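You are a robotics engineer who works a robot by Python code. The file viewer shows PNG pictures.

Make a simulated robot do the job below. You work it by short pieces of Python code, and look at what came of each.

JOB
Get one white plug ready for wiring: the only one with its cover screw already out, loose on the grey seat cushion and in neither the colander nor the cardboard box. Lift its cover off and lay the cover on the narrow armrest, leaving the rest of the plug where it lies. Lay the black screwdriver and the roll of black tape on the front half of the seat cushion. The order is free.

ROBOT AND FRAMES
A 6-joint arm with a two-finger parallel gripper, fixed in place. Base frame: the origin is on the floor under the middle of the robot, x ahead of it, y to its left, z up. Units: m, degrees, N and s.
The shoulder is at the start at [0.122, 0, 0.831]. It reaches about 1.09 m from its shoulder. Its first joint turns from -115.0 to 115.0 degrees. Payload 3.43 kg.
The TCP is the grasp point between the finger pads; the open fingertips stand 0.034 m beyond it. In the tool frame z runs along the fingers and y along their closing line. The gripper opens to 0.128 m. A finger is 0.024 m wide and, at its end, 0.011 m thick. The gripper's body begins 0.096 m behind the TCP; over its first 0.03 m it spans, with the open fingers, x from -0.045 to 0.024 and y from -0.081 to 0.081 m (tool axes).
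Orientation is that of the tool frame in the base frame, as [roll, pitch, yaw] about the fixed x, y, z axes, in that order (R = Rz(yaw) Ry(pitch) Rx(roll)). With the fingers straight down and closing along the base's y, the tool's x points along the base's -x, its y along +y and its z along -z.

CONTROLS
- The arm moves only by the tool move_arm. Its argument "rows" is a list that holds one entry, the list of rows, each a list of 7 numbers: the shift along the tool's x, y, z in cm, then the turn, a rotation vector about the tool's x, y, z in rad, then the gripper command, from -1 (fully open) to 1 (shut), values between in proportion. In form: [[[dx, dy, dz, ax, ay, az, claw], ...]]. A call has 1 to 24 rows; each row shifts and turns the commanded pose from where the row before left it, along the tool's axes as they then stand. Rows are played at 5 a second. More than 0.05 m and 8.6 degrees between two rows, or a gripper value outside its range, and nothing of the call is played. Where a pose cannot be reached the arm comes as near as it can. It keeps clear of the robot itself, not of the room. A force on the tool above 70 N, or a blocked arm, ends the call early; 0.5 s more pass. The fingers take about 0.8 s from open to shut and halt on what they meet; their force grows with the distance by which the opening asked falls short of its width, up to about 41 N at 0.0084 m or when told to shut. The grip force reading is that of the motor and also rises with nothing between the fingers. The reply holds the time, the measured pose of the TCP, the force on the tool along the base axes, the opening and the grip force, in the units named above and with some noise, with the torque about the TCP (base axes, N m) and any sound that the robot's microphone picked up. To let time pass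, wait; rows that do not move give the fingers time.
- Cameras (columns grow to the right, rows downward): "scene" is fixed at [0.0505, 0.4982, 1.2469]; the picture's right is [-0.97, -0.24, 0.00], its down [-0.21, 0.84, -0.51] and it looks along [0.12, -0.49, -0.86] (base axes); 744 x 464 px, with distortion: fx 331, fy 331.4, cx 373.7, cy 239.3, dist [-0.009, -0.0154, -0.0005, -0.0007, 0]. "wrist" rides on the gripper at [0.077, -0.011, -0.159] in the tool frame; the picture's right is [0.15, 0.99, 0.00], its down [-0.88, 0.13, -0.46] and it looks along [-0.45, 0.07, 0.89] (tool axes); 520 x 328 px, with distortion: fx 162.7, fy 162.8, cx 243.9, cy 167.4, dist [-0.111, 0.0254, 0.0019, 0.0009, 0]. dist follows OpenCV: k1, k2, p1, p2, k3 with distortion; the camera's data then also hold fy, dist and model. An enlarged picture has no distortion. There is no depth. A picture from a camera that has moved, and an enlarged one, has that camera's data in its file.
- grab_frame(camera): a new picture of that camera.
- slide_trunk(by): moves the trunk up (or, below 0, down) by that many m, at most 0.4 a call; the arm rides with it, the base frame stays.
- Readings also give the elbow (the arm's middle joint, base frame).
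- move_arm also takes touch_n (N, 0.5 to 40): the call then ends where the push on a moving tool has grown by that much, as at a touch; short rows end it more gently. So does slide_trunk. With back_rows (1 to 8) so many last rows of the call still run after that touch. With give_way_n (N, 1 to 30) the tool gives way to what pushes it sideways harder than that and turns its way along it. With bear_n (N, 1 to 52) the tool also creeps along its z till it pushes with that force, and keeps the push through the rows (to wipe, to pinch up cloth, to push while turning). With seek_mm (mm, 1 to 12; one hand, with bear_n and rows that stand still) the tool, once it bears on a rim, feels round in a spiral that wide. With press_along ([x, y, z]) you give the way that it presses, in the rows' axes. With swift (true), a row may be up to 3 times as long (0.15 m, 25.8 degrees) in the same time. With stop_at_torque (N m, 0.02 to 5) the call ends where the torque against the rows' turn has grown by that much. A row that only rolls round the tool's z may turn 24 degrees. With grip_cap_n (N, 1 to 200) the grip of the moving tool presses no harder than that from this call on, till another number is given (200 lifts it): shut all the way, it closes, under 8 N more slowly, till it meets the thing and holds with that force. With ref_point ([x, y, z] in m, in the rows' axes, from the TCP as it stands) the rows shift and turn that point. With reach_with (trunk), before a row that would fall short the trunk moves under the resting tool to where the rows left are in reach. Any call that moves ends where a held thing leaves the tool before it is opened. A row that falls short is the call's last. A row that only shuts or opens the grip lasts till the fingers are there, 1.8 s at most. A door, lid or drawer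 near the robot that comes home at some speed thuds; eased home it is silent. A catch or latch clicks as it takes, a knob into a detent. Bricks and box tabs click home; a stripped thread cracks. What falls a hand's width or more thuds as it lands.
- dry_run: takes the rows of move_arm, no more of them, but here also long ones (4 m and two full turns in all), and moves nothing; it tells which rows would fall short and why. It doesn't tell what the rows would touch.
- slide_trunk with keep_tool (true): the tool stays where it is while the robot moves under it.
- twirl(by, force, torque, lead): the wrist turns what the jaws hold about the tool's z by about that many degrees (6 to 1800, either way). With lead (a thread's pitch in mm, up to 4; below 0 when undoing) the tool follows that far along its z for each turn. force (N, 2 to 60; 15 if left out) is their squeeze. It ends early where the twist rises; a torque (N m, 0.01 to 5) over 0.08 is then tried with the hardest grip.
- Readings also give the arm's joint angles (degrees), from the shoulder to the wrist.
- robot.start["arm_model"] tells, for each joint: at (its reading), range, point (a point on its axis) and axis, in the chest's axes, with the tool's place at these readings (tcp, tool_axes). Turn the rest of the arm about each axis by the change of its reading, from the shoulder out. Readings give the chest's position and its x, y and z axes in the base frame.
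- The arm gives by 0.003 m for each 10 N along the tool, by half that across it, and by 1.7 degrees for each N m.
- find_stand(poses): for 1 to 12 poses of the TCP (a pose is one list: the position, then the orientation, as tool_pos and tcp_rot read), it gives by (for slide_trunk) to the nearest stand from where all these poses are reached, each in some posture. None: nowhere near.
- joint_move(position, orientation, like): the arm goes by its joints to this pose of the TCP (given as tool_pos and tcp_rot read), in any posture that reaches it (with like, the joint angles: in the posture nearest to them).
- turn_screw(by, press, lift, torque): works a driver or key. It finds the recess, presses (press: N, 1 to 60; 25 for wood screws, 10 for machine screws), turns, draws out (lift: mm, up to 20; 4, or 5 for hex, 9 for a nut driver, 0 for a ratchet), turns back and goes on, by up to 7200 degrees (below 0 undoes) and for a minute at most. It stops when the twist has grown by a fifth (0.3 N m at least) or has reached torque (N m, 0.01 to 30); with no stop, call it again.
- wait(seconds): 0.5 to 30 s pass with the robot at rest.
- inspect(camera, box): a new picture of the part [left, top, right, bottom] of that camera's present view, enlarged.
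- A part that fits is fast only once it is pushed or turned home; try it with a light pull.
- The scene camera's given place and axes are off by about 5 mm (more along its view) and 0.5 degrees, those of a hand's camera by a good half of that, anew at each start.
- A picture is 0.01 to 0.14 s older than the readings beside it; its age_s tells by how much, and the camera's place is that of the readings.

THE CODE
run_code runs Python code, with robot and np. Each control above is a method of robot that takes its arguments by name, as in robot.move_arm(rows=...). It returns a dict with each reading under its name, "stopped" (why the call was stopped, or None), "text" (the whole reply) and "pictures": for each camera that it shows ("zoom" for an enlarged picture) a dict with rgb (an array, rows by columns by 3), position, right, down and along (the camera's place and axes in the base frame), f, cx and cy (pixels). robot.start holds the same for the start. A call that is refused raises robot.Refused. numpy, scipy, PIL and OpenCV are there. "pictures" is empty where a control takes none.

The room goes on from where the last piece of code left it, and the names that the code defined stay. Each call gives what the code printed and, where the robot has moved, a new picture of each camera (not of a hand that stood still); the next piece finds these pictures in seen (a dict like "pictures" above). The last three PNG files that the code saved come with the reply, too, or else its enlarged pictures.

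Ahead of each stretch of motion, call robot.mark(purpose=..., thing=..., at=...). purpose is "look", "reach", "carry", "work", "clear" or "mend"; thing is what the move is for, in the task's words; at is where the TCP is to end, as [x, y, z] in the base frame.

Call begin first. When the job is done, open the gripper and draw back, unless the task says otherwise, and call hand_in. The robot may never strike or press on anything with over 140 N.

Request:
begin()

```text
The code runs in /workdir/runs/start0.
time_s: 0.0
tool_pos: [0.5229, 0.0661, 0.8223]
tcp_rot: [179.9, 0.0, 179.9]
contact_force: [-0.1, 0.5, 1.0]
wrist_torque: [0.02, 0.01, 0.0]
finger_gap: 0.1279
finger_force: 0.1
joint angles: [-9.2, -2.3, 0.0, 123.1, 0.0, 59.3, 9.2]
elbow: [0.1449, 0.0034, 1.2527]
trunk travel left (down, up): [-0.346, 0.444]
chest position: [0.1207, 0.0005, 0.8311]
chest axes: [[1.0, -0.0002, 0.0], [0.0002, 1.0, 0.0], [0.0, 0.0, 1.0]]
at 0 s; pictures: scene, wrist
```

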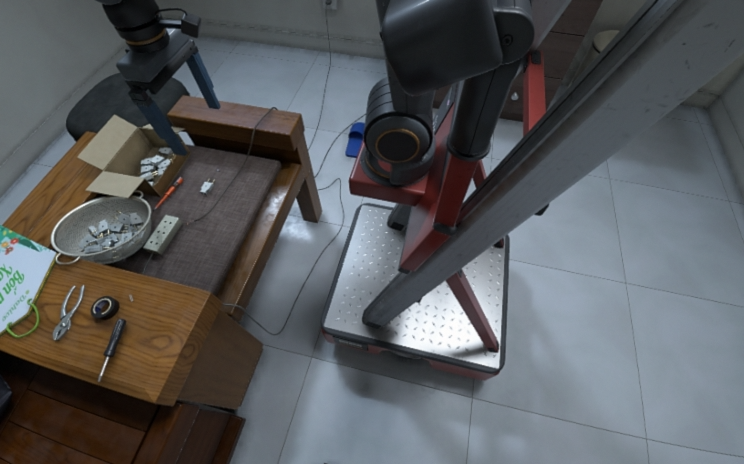

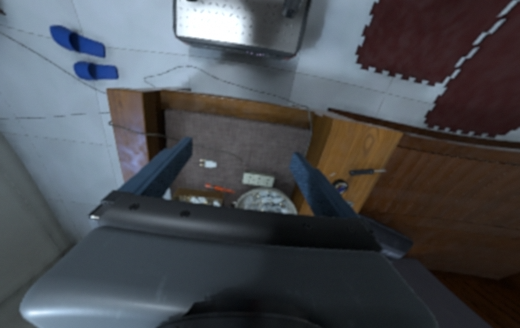

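```python
from PIL import Image
import cv2, os
print(os.getcwd())
st=robot.start
print({k:v for k,v in st.items() if k not in('pictures',)})
for k,p in st['pictures'].items():
    print(k,{a:(b if a!='rgb' else b.shape) for a,b in p.items()})
z1=robot.inspect(camera='scene',box=[0,80,340,420])
z2=robot.inspect(camera='scene',box=[170,155,250,215])
z3=robot.inspect(camera='scene',box=[40,270,170,400])
for z in (z1,z2,z3):
    print({a:(b if a!='rgb' else b.shape) for a,b in z['pictures']['zoom'].items()})
```

```text
/workdir/runs/start0
{'stopped': None, 'text': 'time_s: 0.0\ntool_pos: [0.5229, 0.0661, 0.8223]\ntcp_rot: [179.9, 0.0, 179.9]\ncontact_force: [-0.1, 0.5, 1.0]\nwrist_torque: [0.02, 0.01, 0.0]\nfinger_gap: 0.1279\nfinger_force: 0.1\njoint angles: [-9.2, -2.3, 0.0, 123.1, 0.0, 59.3, 9.2]\nelbow: [0.1449, 0.0034, 1.2527]\ntrunk travel left (down, up): [-0.346, 0.444]\nchest position: [0.1207, 0.0005, 0.8311]\nchest axes: [[1.0, -0.0002, 0.0], [0.0002, 1.0, 0.0], [0.0, 0.0, 1.0]]', 'time_s': 0.0, 'tool_pos': [0.5229, 0.0661, 0.8223], 'tcp_rot': [179.9, 0.0, 179.9], 'contact_force': [-0.1, 0.5, 1.0], 'wrist_torque': [0.02, 0.01, 0.0], 'finger_gap': 0.1279, 'finger_force': 0.1, 'joint angles': [-9.2, -2.3, 0.0, 123.1, 0.0, 59.3, 9.2], 'elbow': [0.1449, 0.0034, 1.2527], 'trunk travel left (down, up)': [-0.346, 0.444], 'chest position': [0.1207, 0.0005, 0.8311], 'chest axes': [[1.0, -0.0002, 0.0], [0.0002, 1.0, 0.0], [0.0, 0.0, 1.0]], 'arm_model': {'at': [-9.21, -2.35, 0.0, 123.09, 0.0, 59.26, 9.22], 'range': [[-112.0, 112.0], [-18.0, 155.0], [0.0, 0.0], [2.0, 147.0], [-164.0, 164.0], [-115.0, 115.0], [-172.0, 172.0]], 'point': [[0.0, 0.0, -0.0999], [0.0, 0.0, 0.0001], [-0.0051, -0.0009, 0.126], [0.0235, 0.0038, 0.4214], [0.1582, 0.0256, 0.388], [0.4005, 0.0649, 0.2421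], [0.4005, 0.0649, 0.1721]], 'axis': [[0.0, 0.0, -1.0], [-0.1601, 0.9871, 0.0], [0.0, 0.0, 0.0], [-0.1601, 0.9871, 0.0], [0.8484, 0.1376, -0.5111], [-0.1601, 0.9871, 0.0], [0.0001, 0.0, -1.0]], 'slides': [False, False, False, False, False, False, False], 'tcp': [0.4005, 0.0649, -0.0089], 'tool_axes': [[-1.0, 0.0002, -0.0001], [0.0002, 1.0, 0.0], [0.0001, 0.0, -1.0]]}}
scene {'position': array([0.0505, 0.4982, 1.2469]), 'right': array([-0.9708, -0.2397,  0.    ]), 'down': array([-0.2062,  0.8352, -0.5099]), 'along': array([ 0.1222, -0.495 , -0.8603]), 'f': 331.0, 'cx': 373.7, 'cy': 239.3, 'fy': 331.4, 'dist': array([-0.009 , -0.0154, -0.0005, -0.0007,  0.    ]), 'model': 'radial', 'age_s': 0.106, 'rgb': (464, 744, 3)}
wrist {'position': array([0.4439, 0.0548, 0.9819]), 'right': array([-1.465e-01,  9.892e-01,  9.000e-04]), 'down': array([0.8806, 0.13  , 0.4556]), 'along': array([ 0.4506,  0.0675, -0.8901]), 'f': 162.7, 'cx': 243.9, 'cy': 167.4, 'fy': 162.8, 'dist': array([-0.111 ,  0.0254,  0.0019,  0.0009,  0.    ]), 'model': 'radial', 'age_s': 0.025, 'rgb': (328, 520, 3)}
{'position': array([0.0505, 0.4982, 1.2469]), 'right': array([-0.9708, -0.2397,  0.    ]), 'down': array([-0.2062,  0.8352, -0.5099]), 'along': array([ 0.1222, -0.495 , -0.8603]), 'f': 422.6, 'cx': 541.3, 'cy': 214.9, 'age_s': 0.106, 'rgb': (462, 744, 3)}
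{'position': array([0.0505, 0.4982, 1.2469]), 'right': array([-0.9708, -0.2397,  0.    ]), 'down': array([-0.2062,  0.8352, -0.5099]), 'along': array([ 0.1222, -0.495 , -0.8603]), 'f': 2534.2, 'cx': 1630.0, 'cy': 647.8, 'age_s': 0.106, 'rgb': (462, 744, 3)}
{'position': array([0.0505, 0.4982, 1.2469]), 'right': array([-0.9708, -0.2397,  0.    ]), 'down': array([-0.2062,  0.8352, -0.5099]), 'along': array([ 0.1222, -0.495 , -0.8603]), 'f': 1120.3, 'cx': 1305.5, 'cy': -104.6, 'age_s': 0.106, 'rgb': (462, 744, 3)}
at 0 s; pictures: 002_zoom.png, 003_zoom.png, 004_zoom.png
```

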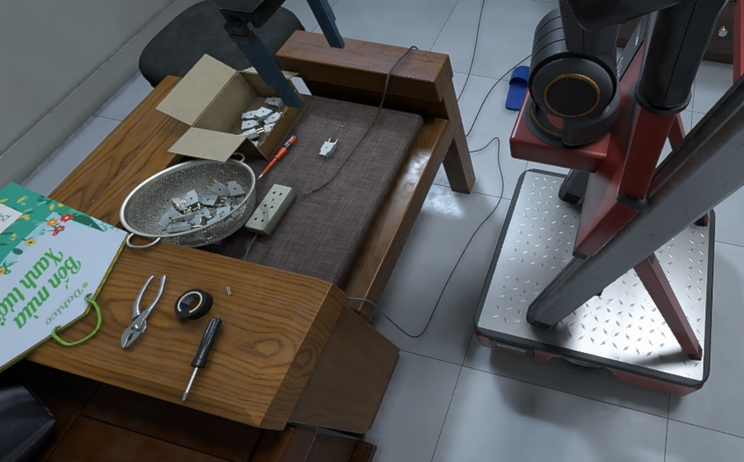

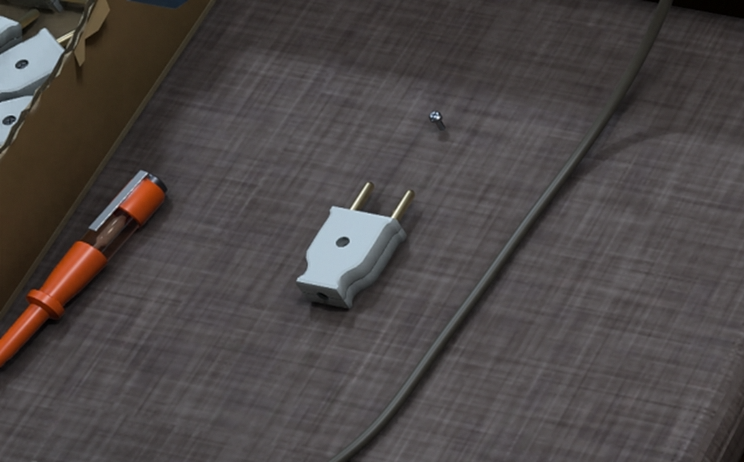

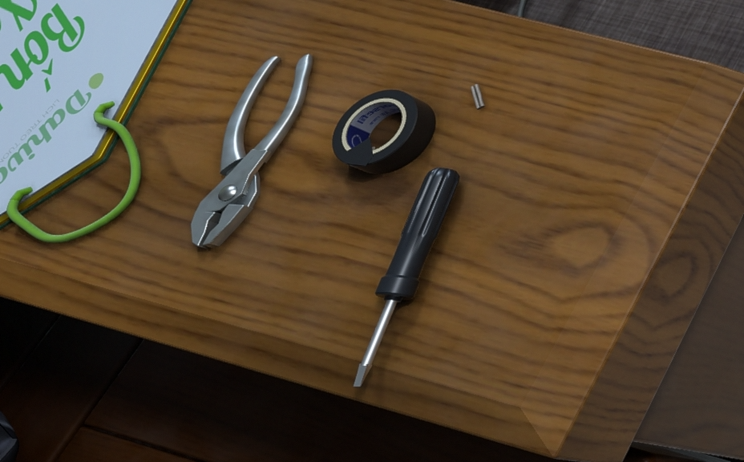

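```python
S1,S2,S3=[z['pictures']['zoom'] for z in (z1,z2,z3)]
def zoom(cam,box):
    return robot.inspect(camera=cam,box=box)['pictures']['zoom']
W1=zoom('wrist',[90,70,410,230])
W2=zoom('wrist',[170,135,250,195])
W3=zoom('wrist',[310,145,400,205])
for z in (W1,W2,W3):
    print({a:(b if a!='rgb' else b.shape) for a,b in z.items()})
```

```text
{'position': array([0.4439, 0.0548, 0.9819]), 'right': array([-1.465e-01,  9.892e-01,  9.000e-04]), 'down': array([0.8806, 0.13  , 0.4556]), 'along': array([ 0.4506,  0.0675, -0.8901]), 'f': 233.2, 'cx': 250.4, 'cy': 193.5, 'age_s': 0.025, 'rgb': (327, 520, 3)}
{'position': array([0.4439, 0.0548, 0.9819]), 'right': array([-1.465e-01,  9.892e-01,  9.000e-04]), 'down': array([0.8806, 0.13  , 0.4556]), 'along': array([ 0.4506,  0.0675, -0.8901]), 'f': 863.6, 'cx': 445.8, 'cy': 177.3, 'age_s': 0.025, 'rgb': (327, 520, 3)}
{'position': array([0.4439, 0.0548, 0.9819]), 'right': array([-1.465e-01,  9.892e-01,  9.000e-04]), 'down': array([0.8806, 0.13  , 0.4556]), 'along': array([ 0.4506,  0.0675, -0.8901]), 'f': 806.1, 'cx': -332.5, 'cy': 124.1, 'age_s': 0.025, 'rgb': (327, 520, 3)}
at 0 s; pictures: 005_zoom.png, 006_zoom.png, 007_zoom.png
```

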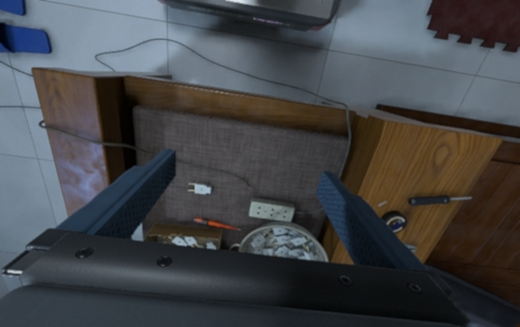

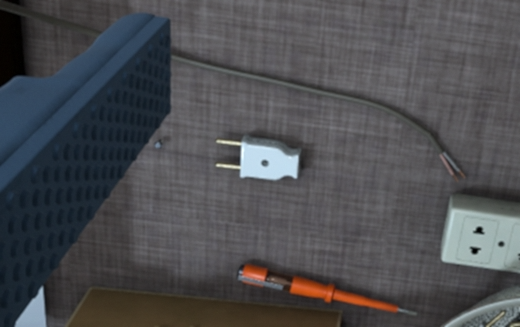

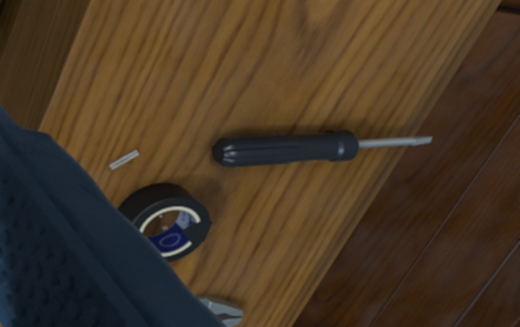

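```python
def ray(p,u,v):
    if 'dist' in p and p.get('dist') is not None:
        K=np.array([[p['f'],0,p['cx']],[0,p.get('fy',p['f']),p['cy']],[0,0,1.]])
        x,y=cv2.undistortPoints(np.array([[[u,v]]],float),K,np.array(p['dist'],float))[0,0]
    else:
        x=(u-p['cx'])/p['f']; y=(v-p['cy'])/p['f']
    d=np.array(p['along'])+x*np.array(p['right'])+y*np.array(p['down'])
    return np.array(p['position'],float), d/np.linalg.norm(d)
def tri(*obs):
    A=np.zeros((3,3));b=np.zeros(3);rs=[]
    for p,u,v in obs:
        o,d=ray(p,u,v);M=np.eye(3)-np.outer(d,d);A+=M;b+=M@o;rs.append((o,M))
    X=np.linalg.solve(A,b)
    return X.round(4),[round(float(np.linalg.norm(M@(X-o))),4) for o,M in rs]
def onz(p,u,v,z):
    o,d=ray(p,u,v);return (o+d*(z-o[2])/d[2]).round(4)
def proj(p,X):
    X=np.array(X,float)-p['position']
    z=X@p['along'];x=X@p['right']/z;y=X@p['down']/z
    if 'dist' in p and p.get('dist') is not None:
        k1,k2,p1,p2,k3=p['dist'];r=x*x+y*y;g=1+k1*r+k2*r*r+k3*r**3
        x,y=x*g+2*p1*x*y+p2*(r+2*x*x),y*g+p1*(r+2*y*y)+2*p2*x*y
    return np.array([p['cx']+p['f']*x,p['cy']+p.get('fy',p['f'])*y])
print('hole',tri((S2,343,241),(W2,264.5,162.5)))
print('screw',tri((S2,436,117),(W2,158,145)))
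print('pin a',tri((S2,370,184),(W2,217,165.5)))
print('pin b',tri((S2,410,193),(W2,217,142)))
print('tip',tri((S3,358,386),(W3,431,140)))
print('handle end',tri((S3,444,172),(W3,213,152)))
print('neck',tri((S3,392,300),(W3,358,144)))
print('cyl',tri((S3,477,96),(W3,124,160)))
print('tape',tri((S3,373,128),(W3,172,232)))
S4=zoom('scene',[160,85,320,185])
W4=zoom('wrist',[95,75,215,155])
W5=zoom('wrist',[280,90,420,180])
```

```text
hole (array([ 0.7288, -0.0324,  0.4327]), [0.0002, 0.0002])
screw (array([ 0.7299, -0.1091,  0.4252]), [0.0002, 0.0002])
pin a (array([ 0.739 , -0.0673,  0.4262]), [0.0008, 0.0008])
pin b (array([ 0.7214, -0.0681,  0.4244]), [0.0006, 0.0006])
tip (array([0.6028, 0.5464, 0.5497]), [0.0029, 0.0029])
handle end (array([0.6335, 0.4242, 0.5455]), [0.0011, 0.0011])
neck (array([0.6107, 0.5003, 0.5536]), [0.0025, 0.0025])
cyl (array([0.6479, 0.374 , 0.542 ]), [0.0019, 0.0019])
tape (array([0.6845, 0.4118, 0.5598]), [0.0021, 0.0021])
at 0 s; pictures: 008_zoom.png, 009_zoom.png, 010_zoom.png
```

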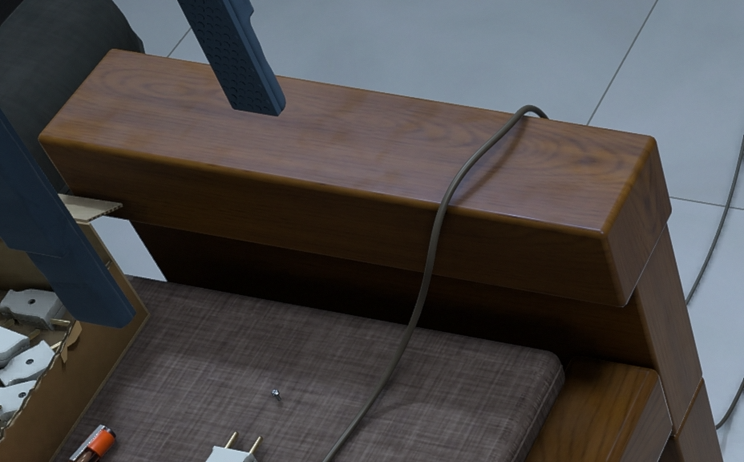

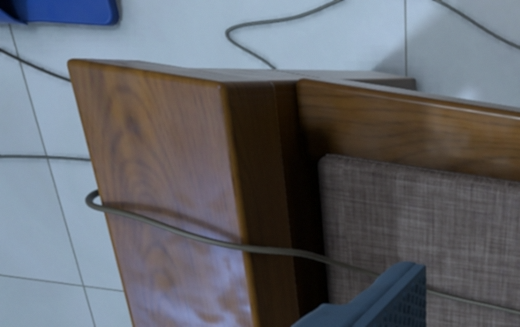

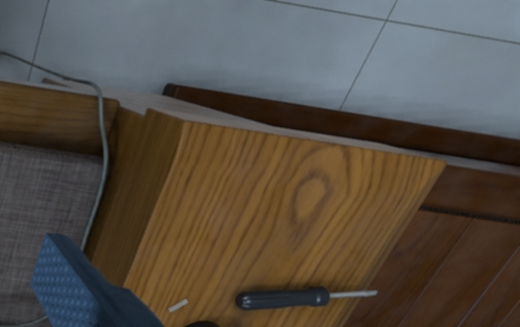

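```python
print('narrow inner front',tri((S4,603,235),(W4,223,85)))
print('narrow outer front',tri((S4,653,138),(W4,70,61)))
for uv in [(603,235),(653,138),(112,49),(40,139),(447,203),(520,112)]:
    print(uv,onz(S4,*uv,0.54),onz(S4,*uv,0.56))
print('cushion corner',tri((S4,553,354),(W4,325,157)))
print('wide inner front',tri((S1,331,283),(W5,186,121)))
print('wide outer front',tri((S1,261,427),(W5,446,161)))
def topdown(p,z,x0,x1,y0,y1,res=0.001,grid=0.05):
    # picture: up=+x, right=-y
    xs=np.arange(x1,x0,-res);ys=np.arange(y1,y0,-res)
    X,Y=np.meshgrid(xs,ys,indexing='ij')
    P=np.stack([X,Y,np.full_like(X,z)],-1)-p['position']
    zz=P@p['along'];x=P@p['right']/zz;y=P@p['down']/zz
    if p.get('dist') is not None:
        k1,k2,p1,p2,k3=p['dist'];r=x*x+y*y;g=1+k1*r+k2*r*r
        x,y=x*g+2*p1*x*y+p2*(r+2*x*x),y*g+p1*(r+2*y*y)+2*p2*x*y
    u=p['cx']+p['f']*x;v=p['cy']+p.get('fy',p['f'])*y
    im=cv2.remap(np.ascontiguousarray(p['rgb']),u.astype('f4'),v.astype('f4'),cv2.INTER_CUBIC)
    if grid:
        ov=im.copy()
        for gx in np.arange(np.ceil(x0/grid)*grid,x1,grid):
            r=int(round((x1-gx)/res));cv2.line(ov,(0,r),(im.shape[1],r),(255,255,0),1)
        for gy in np.arange(np.ceil(y0/grid)*grid,y1,grid):
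            c=int(round((y1-gy)/res));cv2.line(ov,(c,0),(c,im.shape[0]),(255,255,0),1)
        im=cv2.addWeighted(im,0.75,ov,0.25,0)
        for gx in np.arange(np.ceil(x0/grid)*grid,x1,grid):
            r=int(round((x1-gx)/res));cv2.putText(im,'%.3f'%gx,(0,r-2),0,0.35,(255,255,0))
        for gy in np.arange(np.ceil(y0/grid)*grid,y1,grid):
            c=int(round((y1-gy)/res));cv2.putText(im,'%.3f'%gy,(c+1,10),0,0.35,(255,255,0))
    return im
Image.fromarray(topdown(S1,0.418,0.4,1.15,-0.4,0.6)).save('m1.png')
Image.fromarray(topdown(W1,0.418,0.4,1.15,-0.4,0.6)).save('m2.png')
Image.fromarray(topdown(S1,0.54,0.4,1.15,-0.4,0.6)).save('m3.png')
```

```text
narrow inner front (array([ 0.4885, -0.2064,  0.5392]), [0.0003, 0.0003])
narrow outer front (array([ 0.4883, -0.3038,  0.5419]), [0.0004, 0.0004])
(603, 235) [ 0.4881 -0.2052  0.54  ] [ 0.4757 -0.1853  0.56  ]
(653, 138) [ 0.4895 -0.3053  0.54  ] [ 0.4771 -0.2826  0.56  ]
(112, 49) [ 0.9109 -0.3026  0.54  ] [ 0.8866 -0.2799  0.56  ]
(40, 139) [ 0.9077 -0.201   0.54  ] [ 0.8835 -0.1812  0.56  ]
(447, 203) [ 0.6026 -0.209   0.54  ] [ 0.587 -0.189  0.56 ]
(520, 112) [ 0.5913 -0.3088  0.54  ] [ 0.576 -0.286  0.56 ]
cushion corner (array([ 0.5461, -0.1891,  0.43  ]), [0.0003, 0.0003])
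wide inner front (array([0.4832, 0.316 , 0.5343]), [0.0002, 0.0002])
wide outer front (array([0.4796, 0.5531, 0.5306]), [0.0036, 0.0036])
at 0 s; pictures: m1.png, m2.png, m3.png
```

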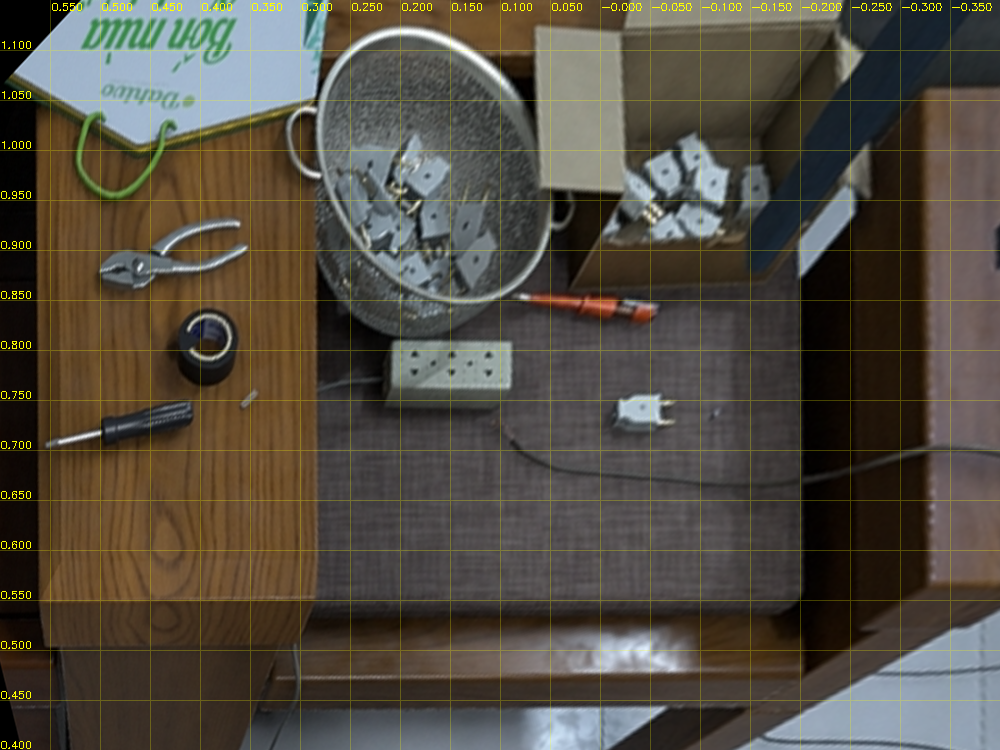

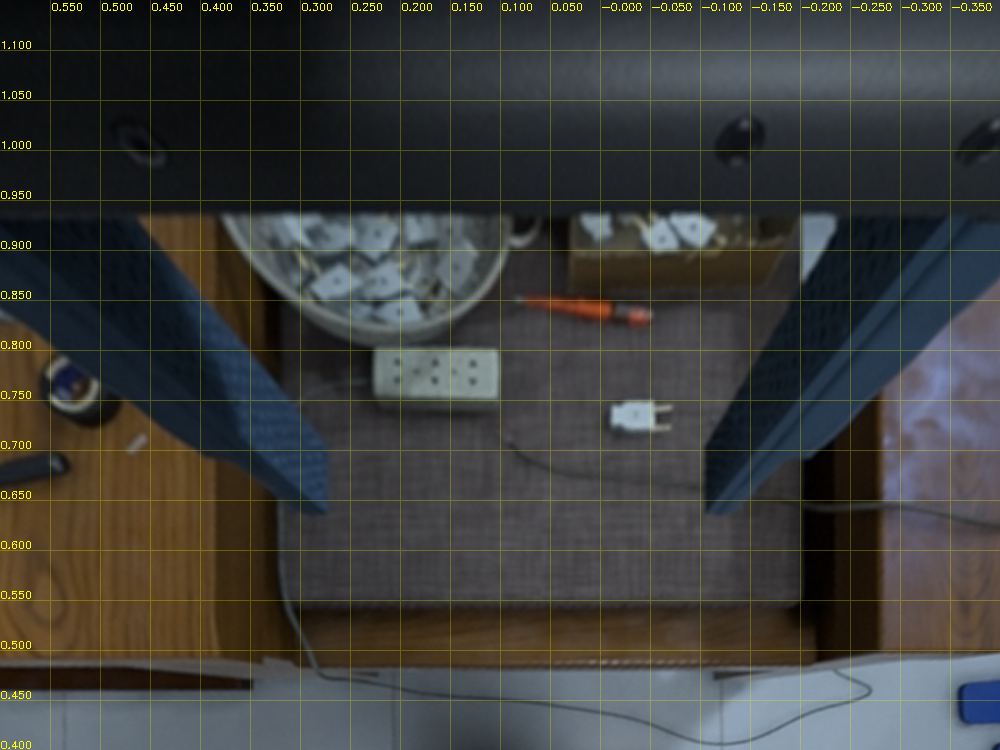

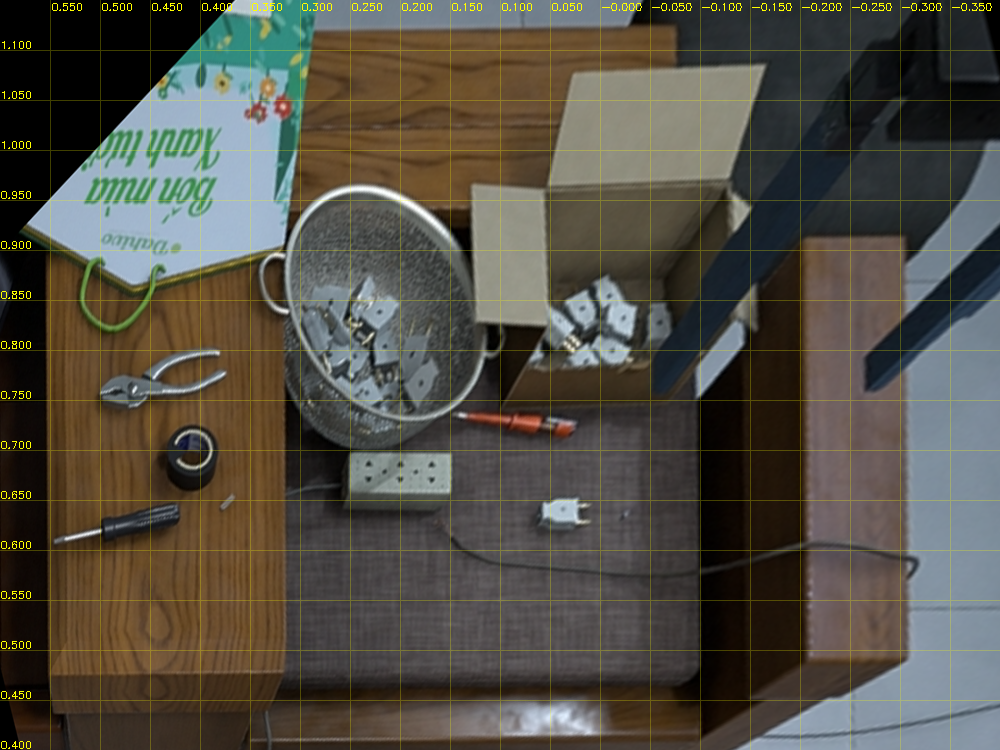

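```python
from scipy.spatial.transform import Rotation as Rot, Slerp
from scipy.interpolate import CubicSpline
last=robot.start
def Rdown(a):
    a=np.radians(a);return np.array([[np.cos(a),np.sin(a),0],[np.sin(a),-np.cos(a),0],[0,0,-1.]]).T
def pose(r=None):
    r=r or last
    return np.array(r['tool_pos'],float),Rot.from_euler('xyz',r['tcp_rot'],degrees=True).as_matrix()
def g2c(g): return float(np.clip(1-g/0.064,-1,1))
cmd={'p':pose()[0],'R':Rdown(180),'c':-1.0}
def bez(P,n=400):
    from math import comb
    P=np.array(P,float);k=len(P)-1;t=np.linspace(0,1,n)[:,None]
    return sum(comb(k,i)*t**i*(1-t)**(k-i)*P[i] for i in range(k+1))
def plan(ctrl,R1=None,c1=None,n=None,vmax=0.04,rspan=(0,1),cspan=(0,0.8)):
    p0,R0,c0=cmd['p'],cmd['R'],cmd['c']
    R1=R0 if R1 is None else R1;c1=c0 if c1 is None else c1
    C=bez([p0]+list(ctrl));s=np.r_[0,np.cumsum(np.linalg.norm(np.diff(C,axis=0),axis=1))]
    rv=Rot.from_matrix(R0.T@R1).as_rotvec()
    if n is None:
        n=int(np.ceil(max(s[-1]*1.5/vmax,np.degrees(np.linalg.norm(rv))*1.5/7.5/(rspan[1]-rspan[0]),2)))
        n=min(n,24)
    ss=lambda t:(lambda u:u*u*(3-2*u))(np.clip(t,0,1))
    rows=[];p,R=p0,R0;pts=[]
    for i in range(1,n+1):
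        t=i/n
        q=np.array([np.interp(ss(t)*s[-1],s,C[:,k]) for k in range(3)]) if s[-1]>0 else p0
        Q=R0@Rot.from_rotvec(rv*ss((t-rspan[0])/(rspan[1]-rspan[0]))).as_matrix()
        c=c0+(c1-c0)*np.clip((t-cspan[0])/(cspan[1]-cspan[0]),0,1)
        rows.append([*(R.T@(q-p)*100),*Rot.from_matrix(R.T@Q).as_rotvec(),c]);p,R=q,Q;pts.append(q)
    return [[float(round(v,5)) for v in r] for r in rows],dict(p=p,R=R,c=c1),np.array(pts)
def show(r):
    print({k:r[k] for k in('stopped','time_s','tool_pos','tcp_rot','contact_force','wrist_torque','finger_gap','finger_force')})
    ex=[l for l in r['text'].split('\n') if l.split(':')[0] not in('time_s','tool_pos','tcp_rot','contact_force','wrist_torque','finger_gap','finger_force','joint angles','elbow','trunk travel left (down, up)','chest position','chest axes')]
    if ex: print('  ',ex)
def run(pl,**kw):
    global last
    rows,end=pl[0],pl[1]
    r=robot.move_arm(rows=[rows],**kw);last=r;cmd.update(end)
    if r['stopped']: cmd['p']=pose()[0]
    show(r);return r
pl=plan([[0.58,0.30,0.80],[0.62,0.466,0.75],[0.62,0.466,0.655]],Rdown(104),g2c(0.05),rspan=(0,0.9))
print(len(pl[0]));print(pl[2].round(3))
print(robot.dry_run(rows=[pl[0]])['text'])
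def eul(R): return list(Rot.from_matrix(R).as_euler('xyz',degrees=True))
print(robot.find_stand(poses=[[.62,.466,.57]+eul(Rdown(104)),[.685,.41,.57]+eul(Rdown(100)),[.6,.2,.455]+eul(Rdown(90)),[.729,-.03,.455]+eul(Rdown(90)),[.72,-.255,.57]+eul(Rdown(90))])['text'])
```

```text
18
[[0.524 0.07  0.822]
 [0.527 0.082 0.821]
 [0.531 0.1   0.819]
 [0.537 0.124 0.816]
 [0.544 0.152 0.812]
 [0.552 0.184 0.808]
 [0.56  0.219 0.802]
 [0.569 0.255 0.794]
 [0.578 0.293 0.785]
 [0.587 0.329 0.775]
 [0.595 0.364 0.762]
 [0.603 0.396 0.747]
 [0.61  0.424 0.729]
 [0.615 0.445 0.709]
 [0.618 0.458 0.689]
 [0.62  0.464 0.671]
 [0.62  0.466 0.659]
 [0.62  0.466 0.655]]
every row is in reach
by: -0.1
at 0 s; pictures: scene, wrist
```

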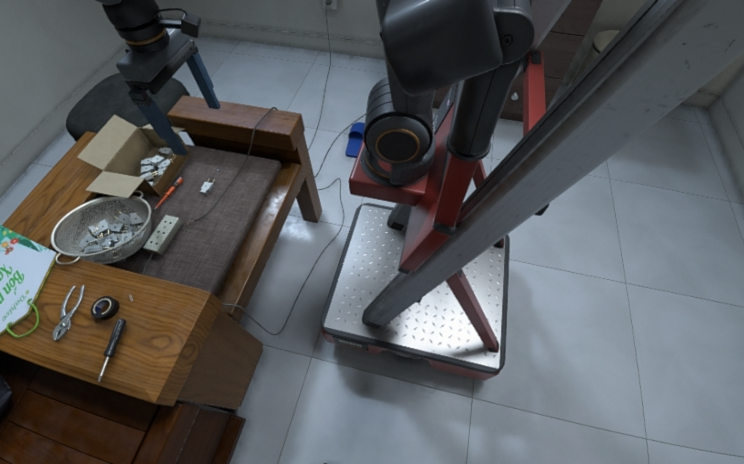

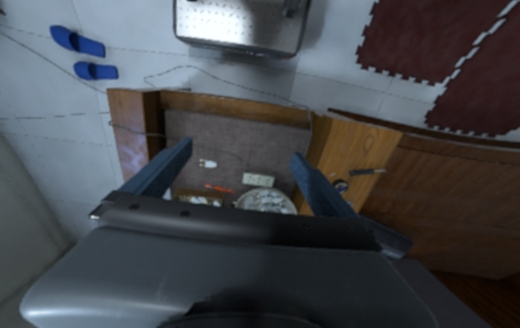

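```python
for P in [[.62,.466,.57]+eul(Rdown(104)),[.685,.41,.57]+eul(Rdown(100)),[.6,.2,.455]+eul(Rdown(90)),[.6,.05,.455]+eul(Rdown(90)),[.729,-.03,.455]+eul(Rdown(90)),[.72,-.255,.57]+eul(Rdown(90))]:
    sv=dict(cmd)
    q=plan([P[:3]],Rot.from_euler('xyz',P[3:],degrees=True).as_matrix())
    print(np.round(P,2),robot.find_stand(poses=[P])['text'],'|',robot.dry_run(rows=[q[0]])['text'])
```

```text
[  0.62   0.47   0.57 180.     0.   104.  ] by: -0.1 | every row is in reach
[  0.68   0.41   0.57 180.     0.   100.  ] by: -0.1 | every row is in reach
[  0.6    0.2    0.46 180.     0.    90.  ] by: 0.0 | every row is in reach
[6.0e-01 5.0e-02 4.6e-01 1.8e+02 0.0e+00 9.0e+01] by: 0.0 | every row is in reach
[ 7.3e-01 -3.0e-02  4.6e-01  1.8e+02  0.0e+00  9.0e+01] by: 0.0 | every row is in reach
[  0.72  -0.26   0.57 180.     0.    90.  ] by: 0.0 | every row is in reach
at 0 s; pictures: scene, wrist
```

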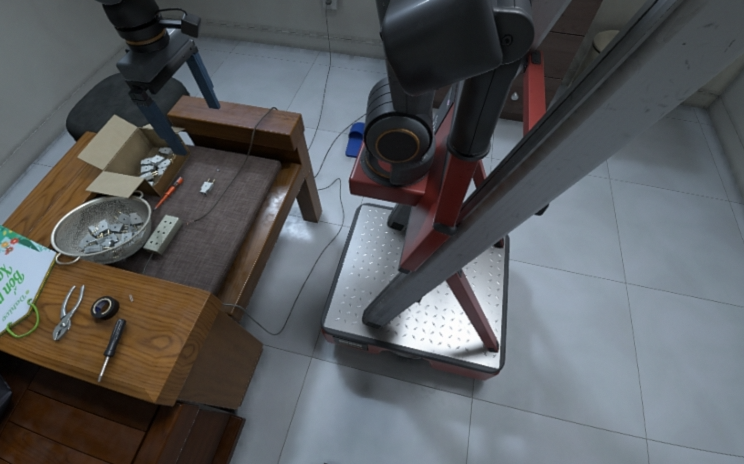

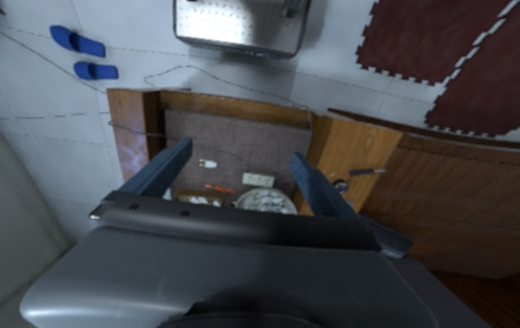

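```python
REF={}
REF['s_fing0']=zoom('scene',[120,50,250,165])
REF['s_plug0']=zoom('scene',[187,166,233,200])
REF['s_tape0']=zoom('scene',[80,288,140,328])
REF['w_fing0']=zoom('wrist',[160,120,330,200])
REF['pose0']=pose()
robot.mark(purpose='reach',thing='black screwdriver',at=[0.62,0.466,0.573])
r=run(pl)
A_pose=pose()
A_w=robot.grab_frame(camera='wrist')['pictures']['wrist']
A_s=zoom('scene',[0,270,170,420])
A1=zoom('wrist',[170,95,330,215])
print(A_w['position'])
```

```text
{'stopped': None, 'time_s': 4.2, 'tool_pos': [0.6193, 0.465, 0.6544], 'tcp_rot': [-179.9, 0.1, 104.0], 'contact_force': [-0.1, -1.5, 0.1], 'wrist_torque': [0.0, 0.02, 0.01], 'finger_gap': 0.0493, 'finger_force': 0.1}
   ["joints allow a turn about the tool's z of: [50.0, -290.0]"]
[0.5899 0.5387 0.8125]
at 4 s; pictures: scene, wrist, 030_zoom.png, 033_zoom.png, 034_zoom.png
```

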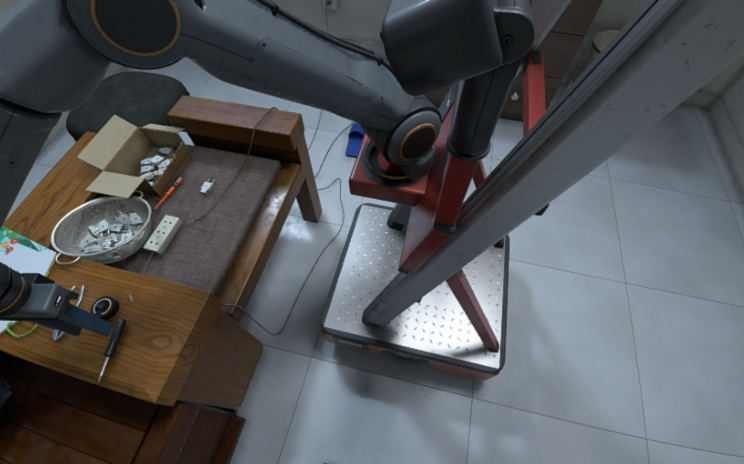

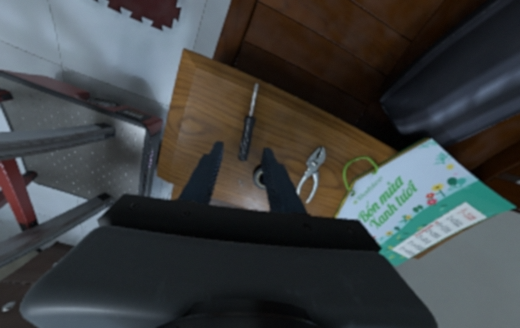

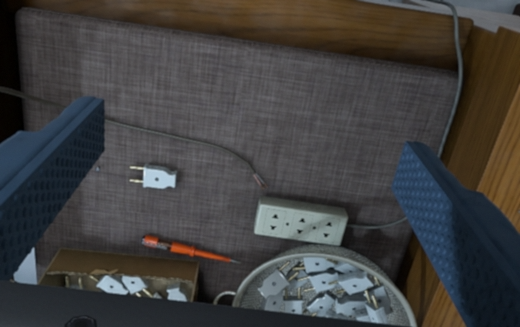

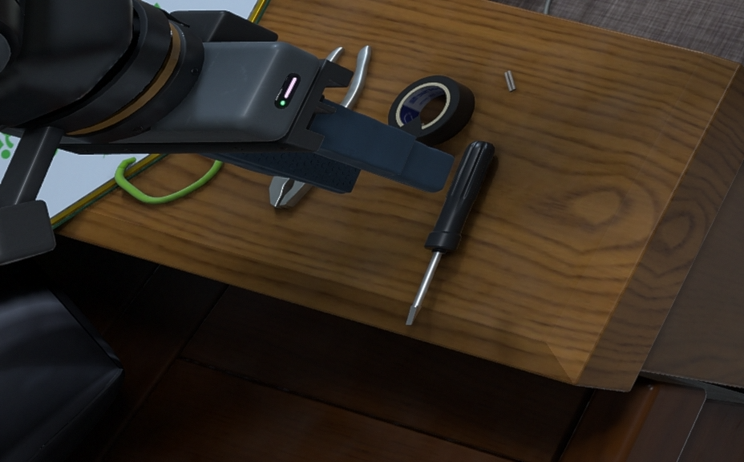

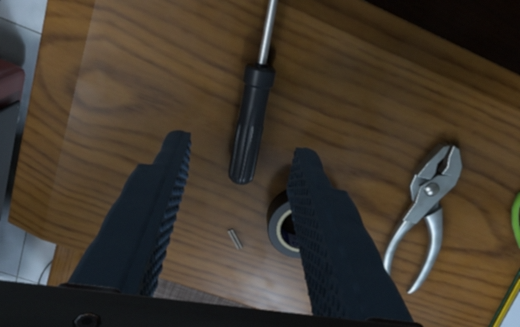

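```python
A2=zoom('wrist',[215,75,285,170])
def up(p,name,k=2,crop=None,gain=1.0):
    im=p['rgb']
    if crop: im=im[crop[1]:crop[3],crop[0]:crop[2]]
    im=cv2.resize(np.ascontiguousarray(im),None,fx=k,fy=k,interpolation=cv2.INTER_CUBIC)
    if gain!=1: im=(255*(im/255.)**(1/gain)).clip(0,255).astype('u1')
    Image.fromarray(im).save(name)
print('cyl',tri((S3,477,96),(W3,124,160),(A1,235,239)),tri((S3,477,96),(A1,235,239)),tri((W3,124,160),(A1,235,239)))
print('rivet',tri((S3,229,193),(A1,431,189)))
print('neck',tri((S3,392,300),(W3,358,144),(A1,261.5,65)))
for nm,p in (('a',A1),('b',S3),('c',W3)):
    Image.fromarray(topdown(p,0.54,0.55,0.82,0.34,0.58,res=0.0004,grid=0.02)).save('t%s.png'%nm)
```

```text
cyl (array([0.6495, 0.3747, 0.5403]), [0.0025, 0.0017, 0.0012]) (array([0.6516, 0.3722, 0.535 ]), [0.0003, 0.0003]) (array([0.6502, 0.3758, 0.5414]), [0.0001, 0.0001])
rivet (array([0.7677, 0.467 , 0.5336]), [0.0008, 0.0008])
neck (array([0.6138, 0.5015, 0.5511]), [0.0038, 0.0026, 0.0029])
at 4 s; pictures: ta.png, tb.png, tc.png
```

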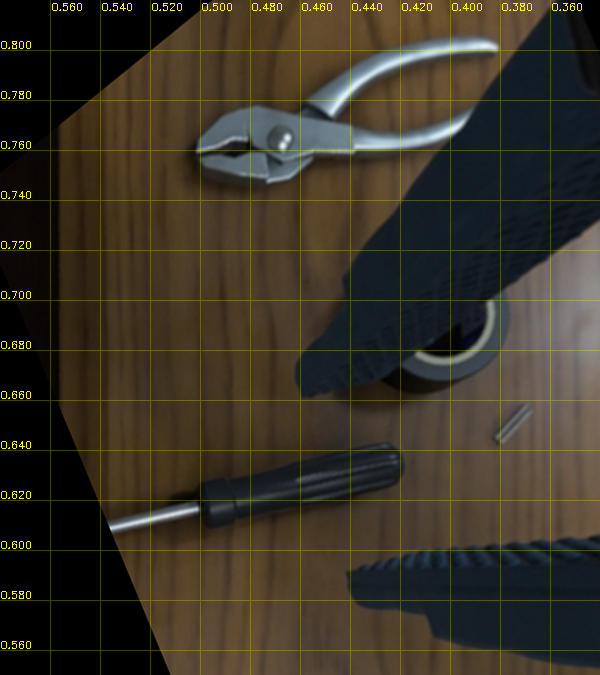

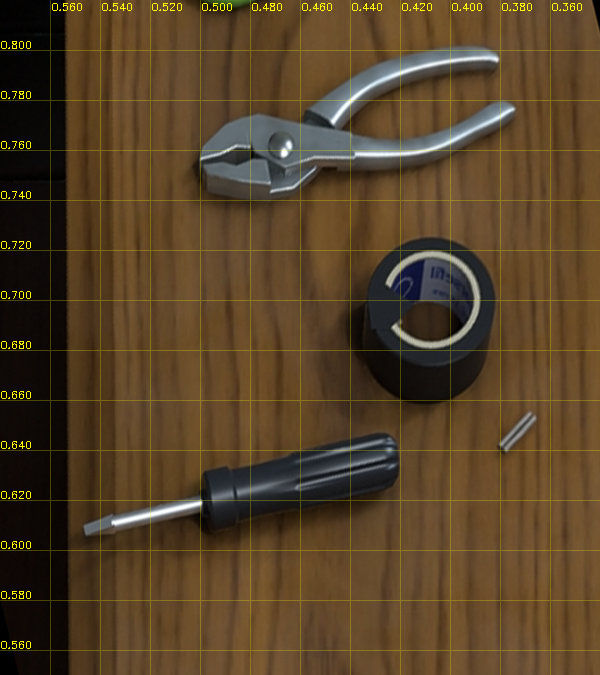

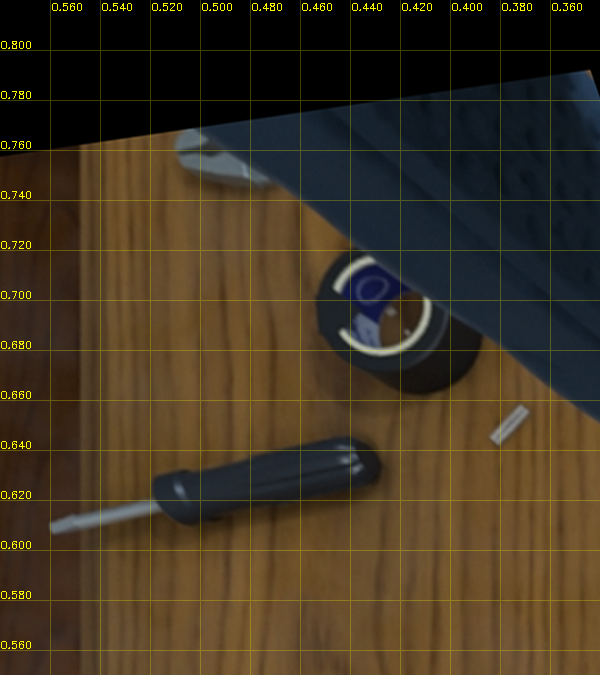

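```python
robot.mark(purpose='reach',thing='black screwdriver',at=[0.624,0.466,0.576])
r=run(plan([[0.6245,0.4665,0.62],[0.6245,0.4665,0.5765]],Rdown(103),g2c(0.04),n=6))
B_pose=pose();B1=zoom('wrist',[190,90,310,200]);B_s=zoom('scene',[40,270,170,400])
if abs(r['contact_force'][2])<6:
    r=run(([[0,0,0,0,0,0,1.0]],dict(c=1.0)),grip_cap_n=25)
    B2=zoom('wrist',[190,90,310,200])
```

```text
{'stopped': None, 'time_s': 5.9, 'tool_pos': [0.6246, 0.4665, 0.5749], 'tcp_rot': [179.9, 0.1, 103.0], 'contact_force': [0.2, 0.3, 0.0], 'wrist_torque': [0.0, 0.01, -0.01], 'finger_gap': 0.0413, 'finger_force': 0.0}
   ["joints allow a turn about the tool's z of: [50.0, -290.0]"]
{'stopped': None, 'time_s': 7.2, 'tool_pos': [0.6254, 0.468, 0.5754], 'tcp_rot': [180.0, 0.1, 103.0], 'contact_force': [0.3, -0.4, 0.5], 'wrist_torque': [0.01, -0.01, -0.04], 'finger_gap': 0.0168, 'finger_force': 22.3}
   ['mean force: [-0.19, -0.13, 0.17]', "joints allow a turn about the tool's z of: [50.0, -290.0]"]
at 7 s; pictures: scene, wrist, 038_zoom.png, 039_zoom.png, 041_zoom.png
```

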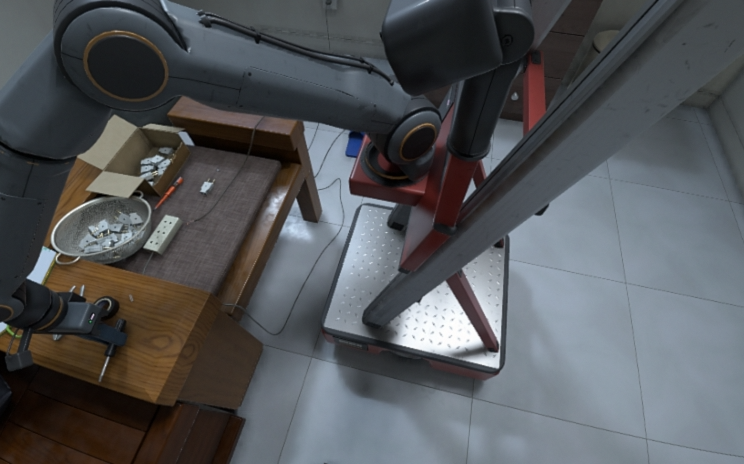

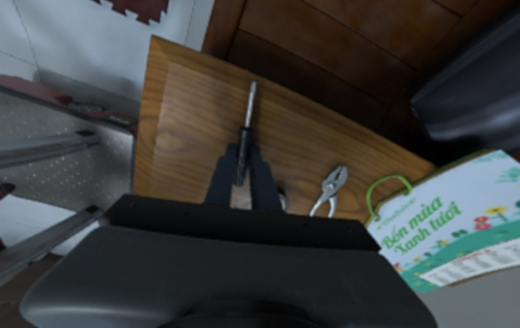

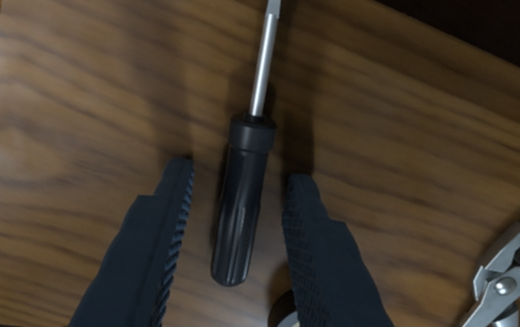

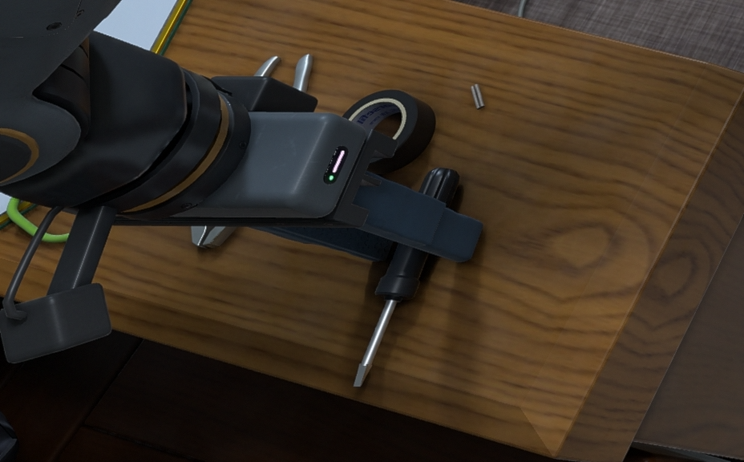

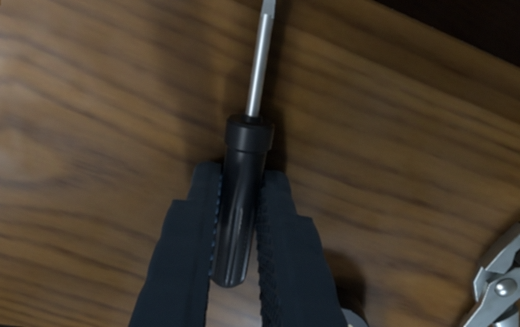

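```python
robot.mark(purpose='carry',thing='black screwdriver',at=[0.615,0.06,0.456])
pl=plan([[0.6245,0.4665,0.69],[0.615,0.06,0.69],[0.615,0.06,0.478]],Rdown(90))
r=run(pl)
C_pose=pose()
C_w=robot.grab_frame(camera='wrist')['pictures']['wrist']
C_s=zoom('scene',[150,150,280,260])
C1=zoom('wrist',[180,70,360,215])
print(proj(C_w,[0.729,-0.032,0.433]))
```

```text
{'stopped': None, 'time_s': 11.5, 'tool_pos': [0.6147, 0.0577, 0.4773], 'tcp_rot': [-180.0, 0.0, 89.9], 'contact_force': [1.1, -0.3, -0.3], 'wrist_torque': [-0.02, 0.03, 0.0], 'finger_gap': 0.0168, 'finger_force': 22.2}
   ["joints allow a turn about the tool's z of: [70.0, -270.0]"]
[304.83481519 210.26601361]
at 12 s; pictures: scene, wrist, 045_zoom.png, 046_zoom.png
```

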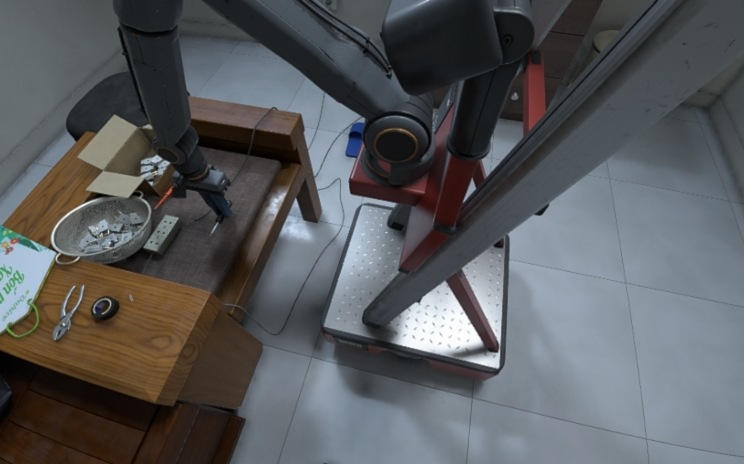

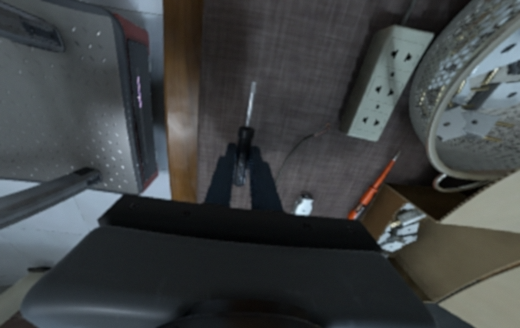

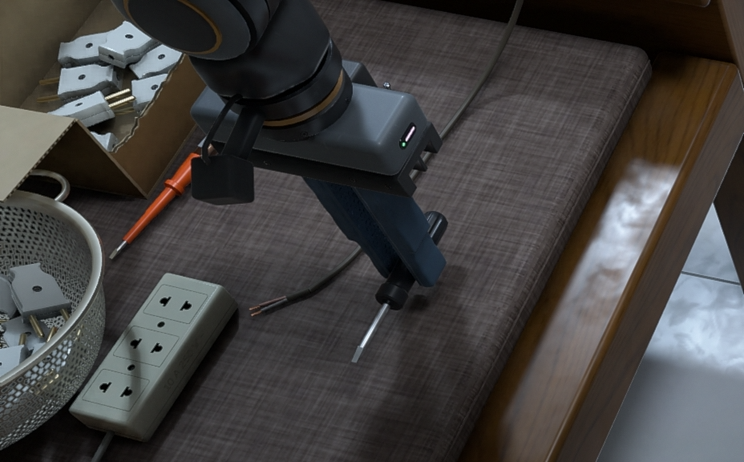

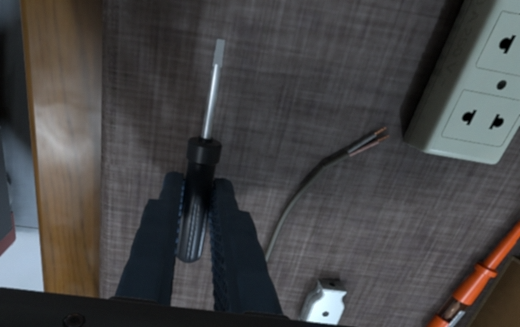

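```python
rr=robot.inspect(camera='wrist',box=[275,180,335,220]);C2=rr['pictures']['zoom'];print(rr['text']);print(C2['position'],C1['position'],C_w['position'])
print('hole',tri((W2,264.5,162.5),(C1,325.5,314)),tri((S2,343,241),(C1,325.5,314)))
# cushion height by texture matching between views
def gray(im): return cv2.cvtColor(im,cv2.COLOR_RGB2GRAY).astype('f4')
def hp(g,s=8): return cv2.GaussianBlur(g,(0,0),1.0)-cv2.GaussianBlur(g,(0,0),s)
def shift(pa,pb,z,x0,x1,y0,y1,res=0.0005,m=0.012):
    a=hp(gray(topdown(pa,z,x0,x1,y0,y1,res,0)));b=hp(gray(topdown(pb,z,x0-m,x1+m,y0-m,y1+m,res,0)))
    c=cv2.matchTemplate(b,a,cv2.TM_CCOEFF_NORMED);_,mx,_,(j,i)=cv2.minMaxLoc(c)
    di=dj=0
    if 0<i<c.shape[0]-1 and 0<j<c.shape[1]-1:
        di=0.5*(c[i-1,j]-c[i+1,j])/(c[i-1,j]-2*c[i,j]+c[i+1,j]);dj=0.5*(c[i,j-1]-c[i,j+1])/(c[i,j-1]-2*c[i,j]+c[i,j+1])
    dx=m-(i+di)*res;dy=m-(j+dj)*res
    Pa=np.array([(x0+x1)/2,(y0+y1)/2,z]);Pb=Pa+[dx,dy,0]
    return mx,proj(pa,Pa),proj(pb,Pb),(dx,dy)
for box in [(0.63,0.68,0.09,0.14),(0.56,0.6,0.08,0.14),(0.70,0.76,0.01,0.07),(0.67,0.72,0.12,0.16)]:
    mx,ua,ub,d=shift(C1,REF['w_fing0'],0.42,*box)
    print(box,round(mx,2),np.round(d,4),tri((C1,*ua),(REF['w_fing0'],*ub)))
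```

```text
7.75 times; it has an f, cx and cy of its own
[0.603  0.135  0.6359] [0.603  0.135  0.6359] [0.603  0.135  0.6359]
hole (array([ 0.7276, -0.0321,  0.4341]), [0.0006, 0.0006]) (array([ 0.7254, -0.03  ,  0.4365]), [0.0, 0.0])
(0.63, 0.68, 0.09, 0.14) 0.89 [0.001  0.0008] (array([0.654 , 0.1153, 0.4247]), [0.0002, 0.0002])
(0.56, 0.6, 0.08, 0.14) 0.79 [0.0008 0.0007] (array([0.5802, 0.1104, 0.4225]), [0.0001, 0.0001])
(0.7, 0.76, 0.01, 0.07) 0.91 [0.0014 0.0003] (array([0.7305, 0.0402, 0.4204]), [0.0007, 0.0007])
(0.67, 0.72, 0.12, 0.16) 0.88 [0.001 0.001] (array([0.6918, 0.1397, 0.4285]), [0.0004, 0.0004])
at 12 s; pictures: 048_zoom.png
```

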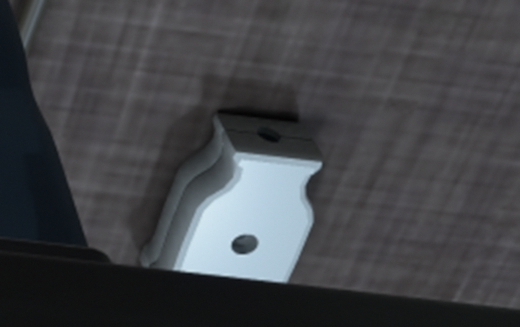

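```python
def down(steps,**kw):
    rows=[[0,0,s/10,0,0,0,cmd['c']] for s in steps]
    return run((rows,dict(p=cmd['p']+cmd['R'][:,2]*sum(steps)/1000)),**kw)
r=down([4,5,4,3,2,1.5,1.2,1,1,1,1,1,1,1],touch_n=2.5)
D_pose=pose();D1=zoom('wrist',[190,70,330,200]);D_s=zoom('scene',[190,190,260,245])
```

```text
{'stopped': "stopped in row 10: the force on the tool changed by as much as was asked; the commanded pose now lies on the row's line, as far along as the tool got", 'time_s': 13.9, 'tool_pos': [0.6155, 0.0585, 0.4549], 'tcp_rot': [179.9, 0.0, 89.9], 'contact_force': [0.5, -1.3, 0.9], 'wrist_torque': [-0.02, -0.01, 0.0], 'finger_gap': 0.0168, 'finger_force': 22.2}
   ["joints allow a turn about the tool's z of: [70.0, -270.0]", "stopped in row 10: the force on the tool changed by as much as was asked; the commanded pose now lies on the row's line, as far along as the tool got"]
at 14 s; pictures: scene, wrist, 050_zoom.png, 051_zoom.png
```

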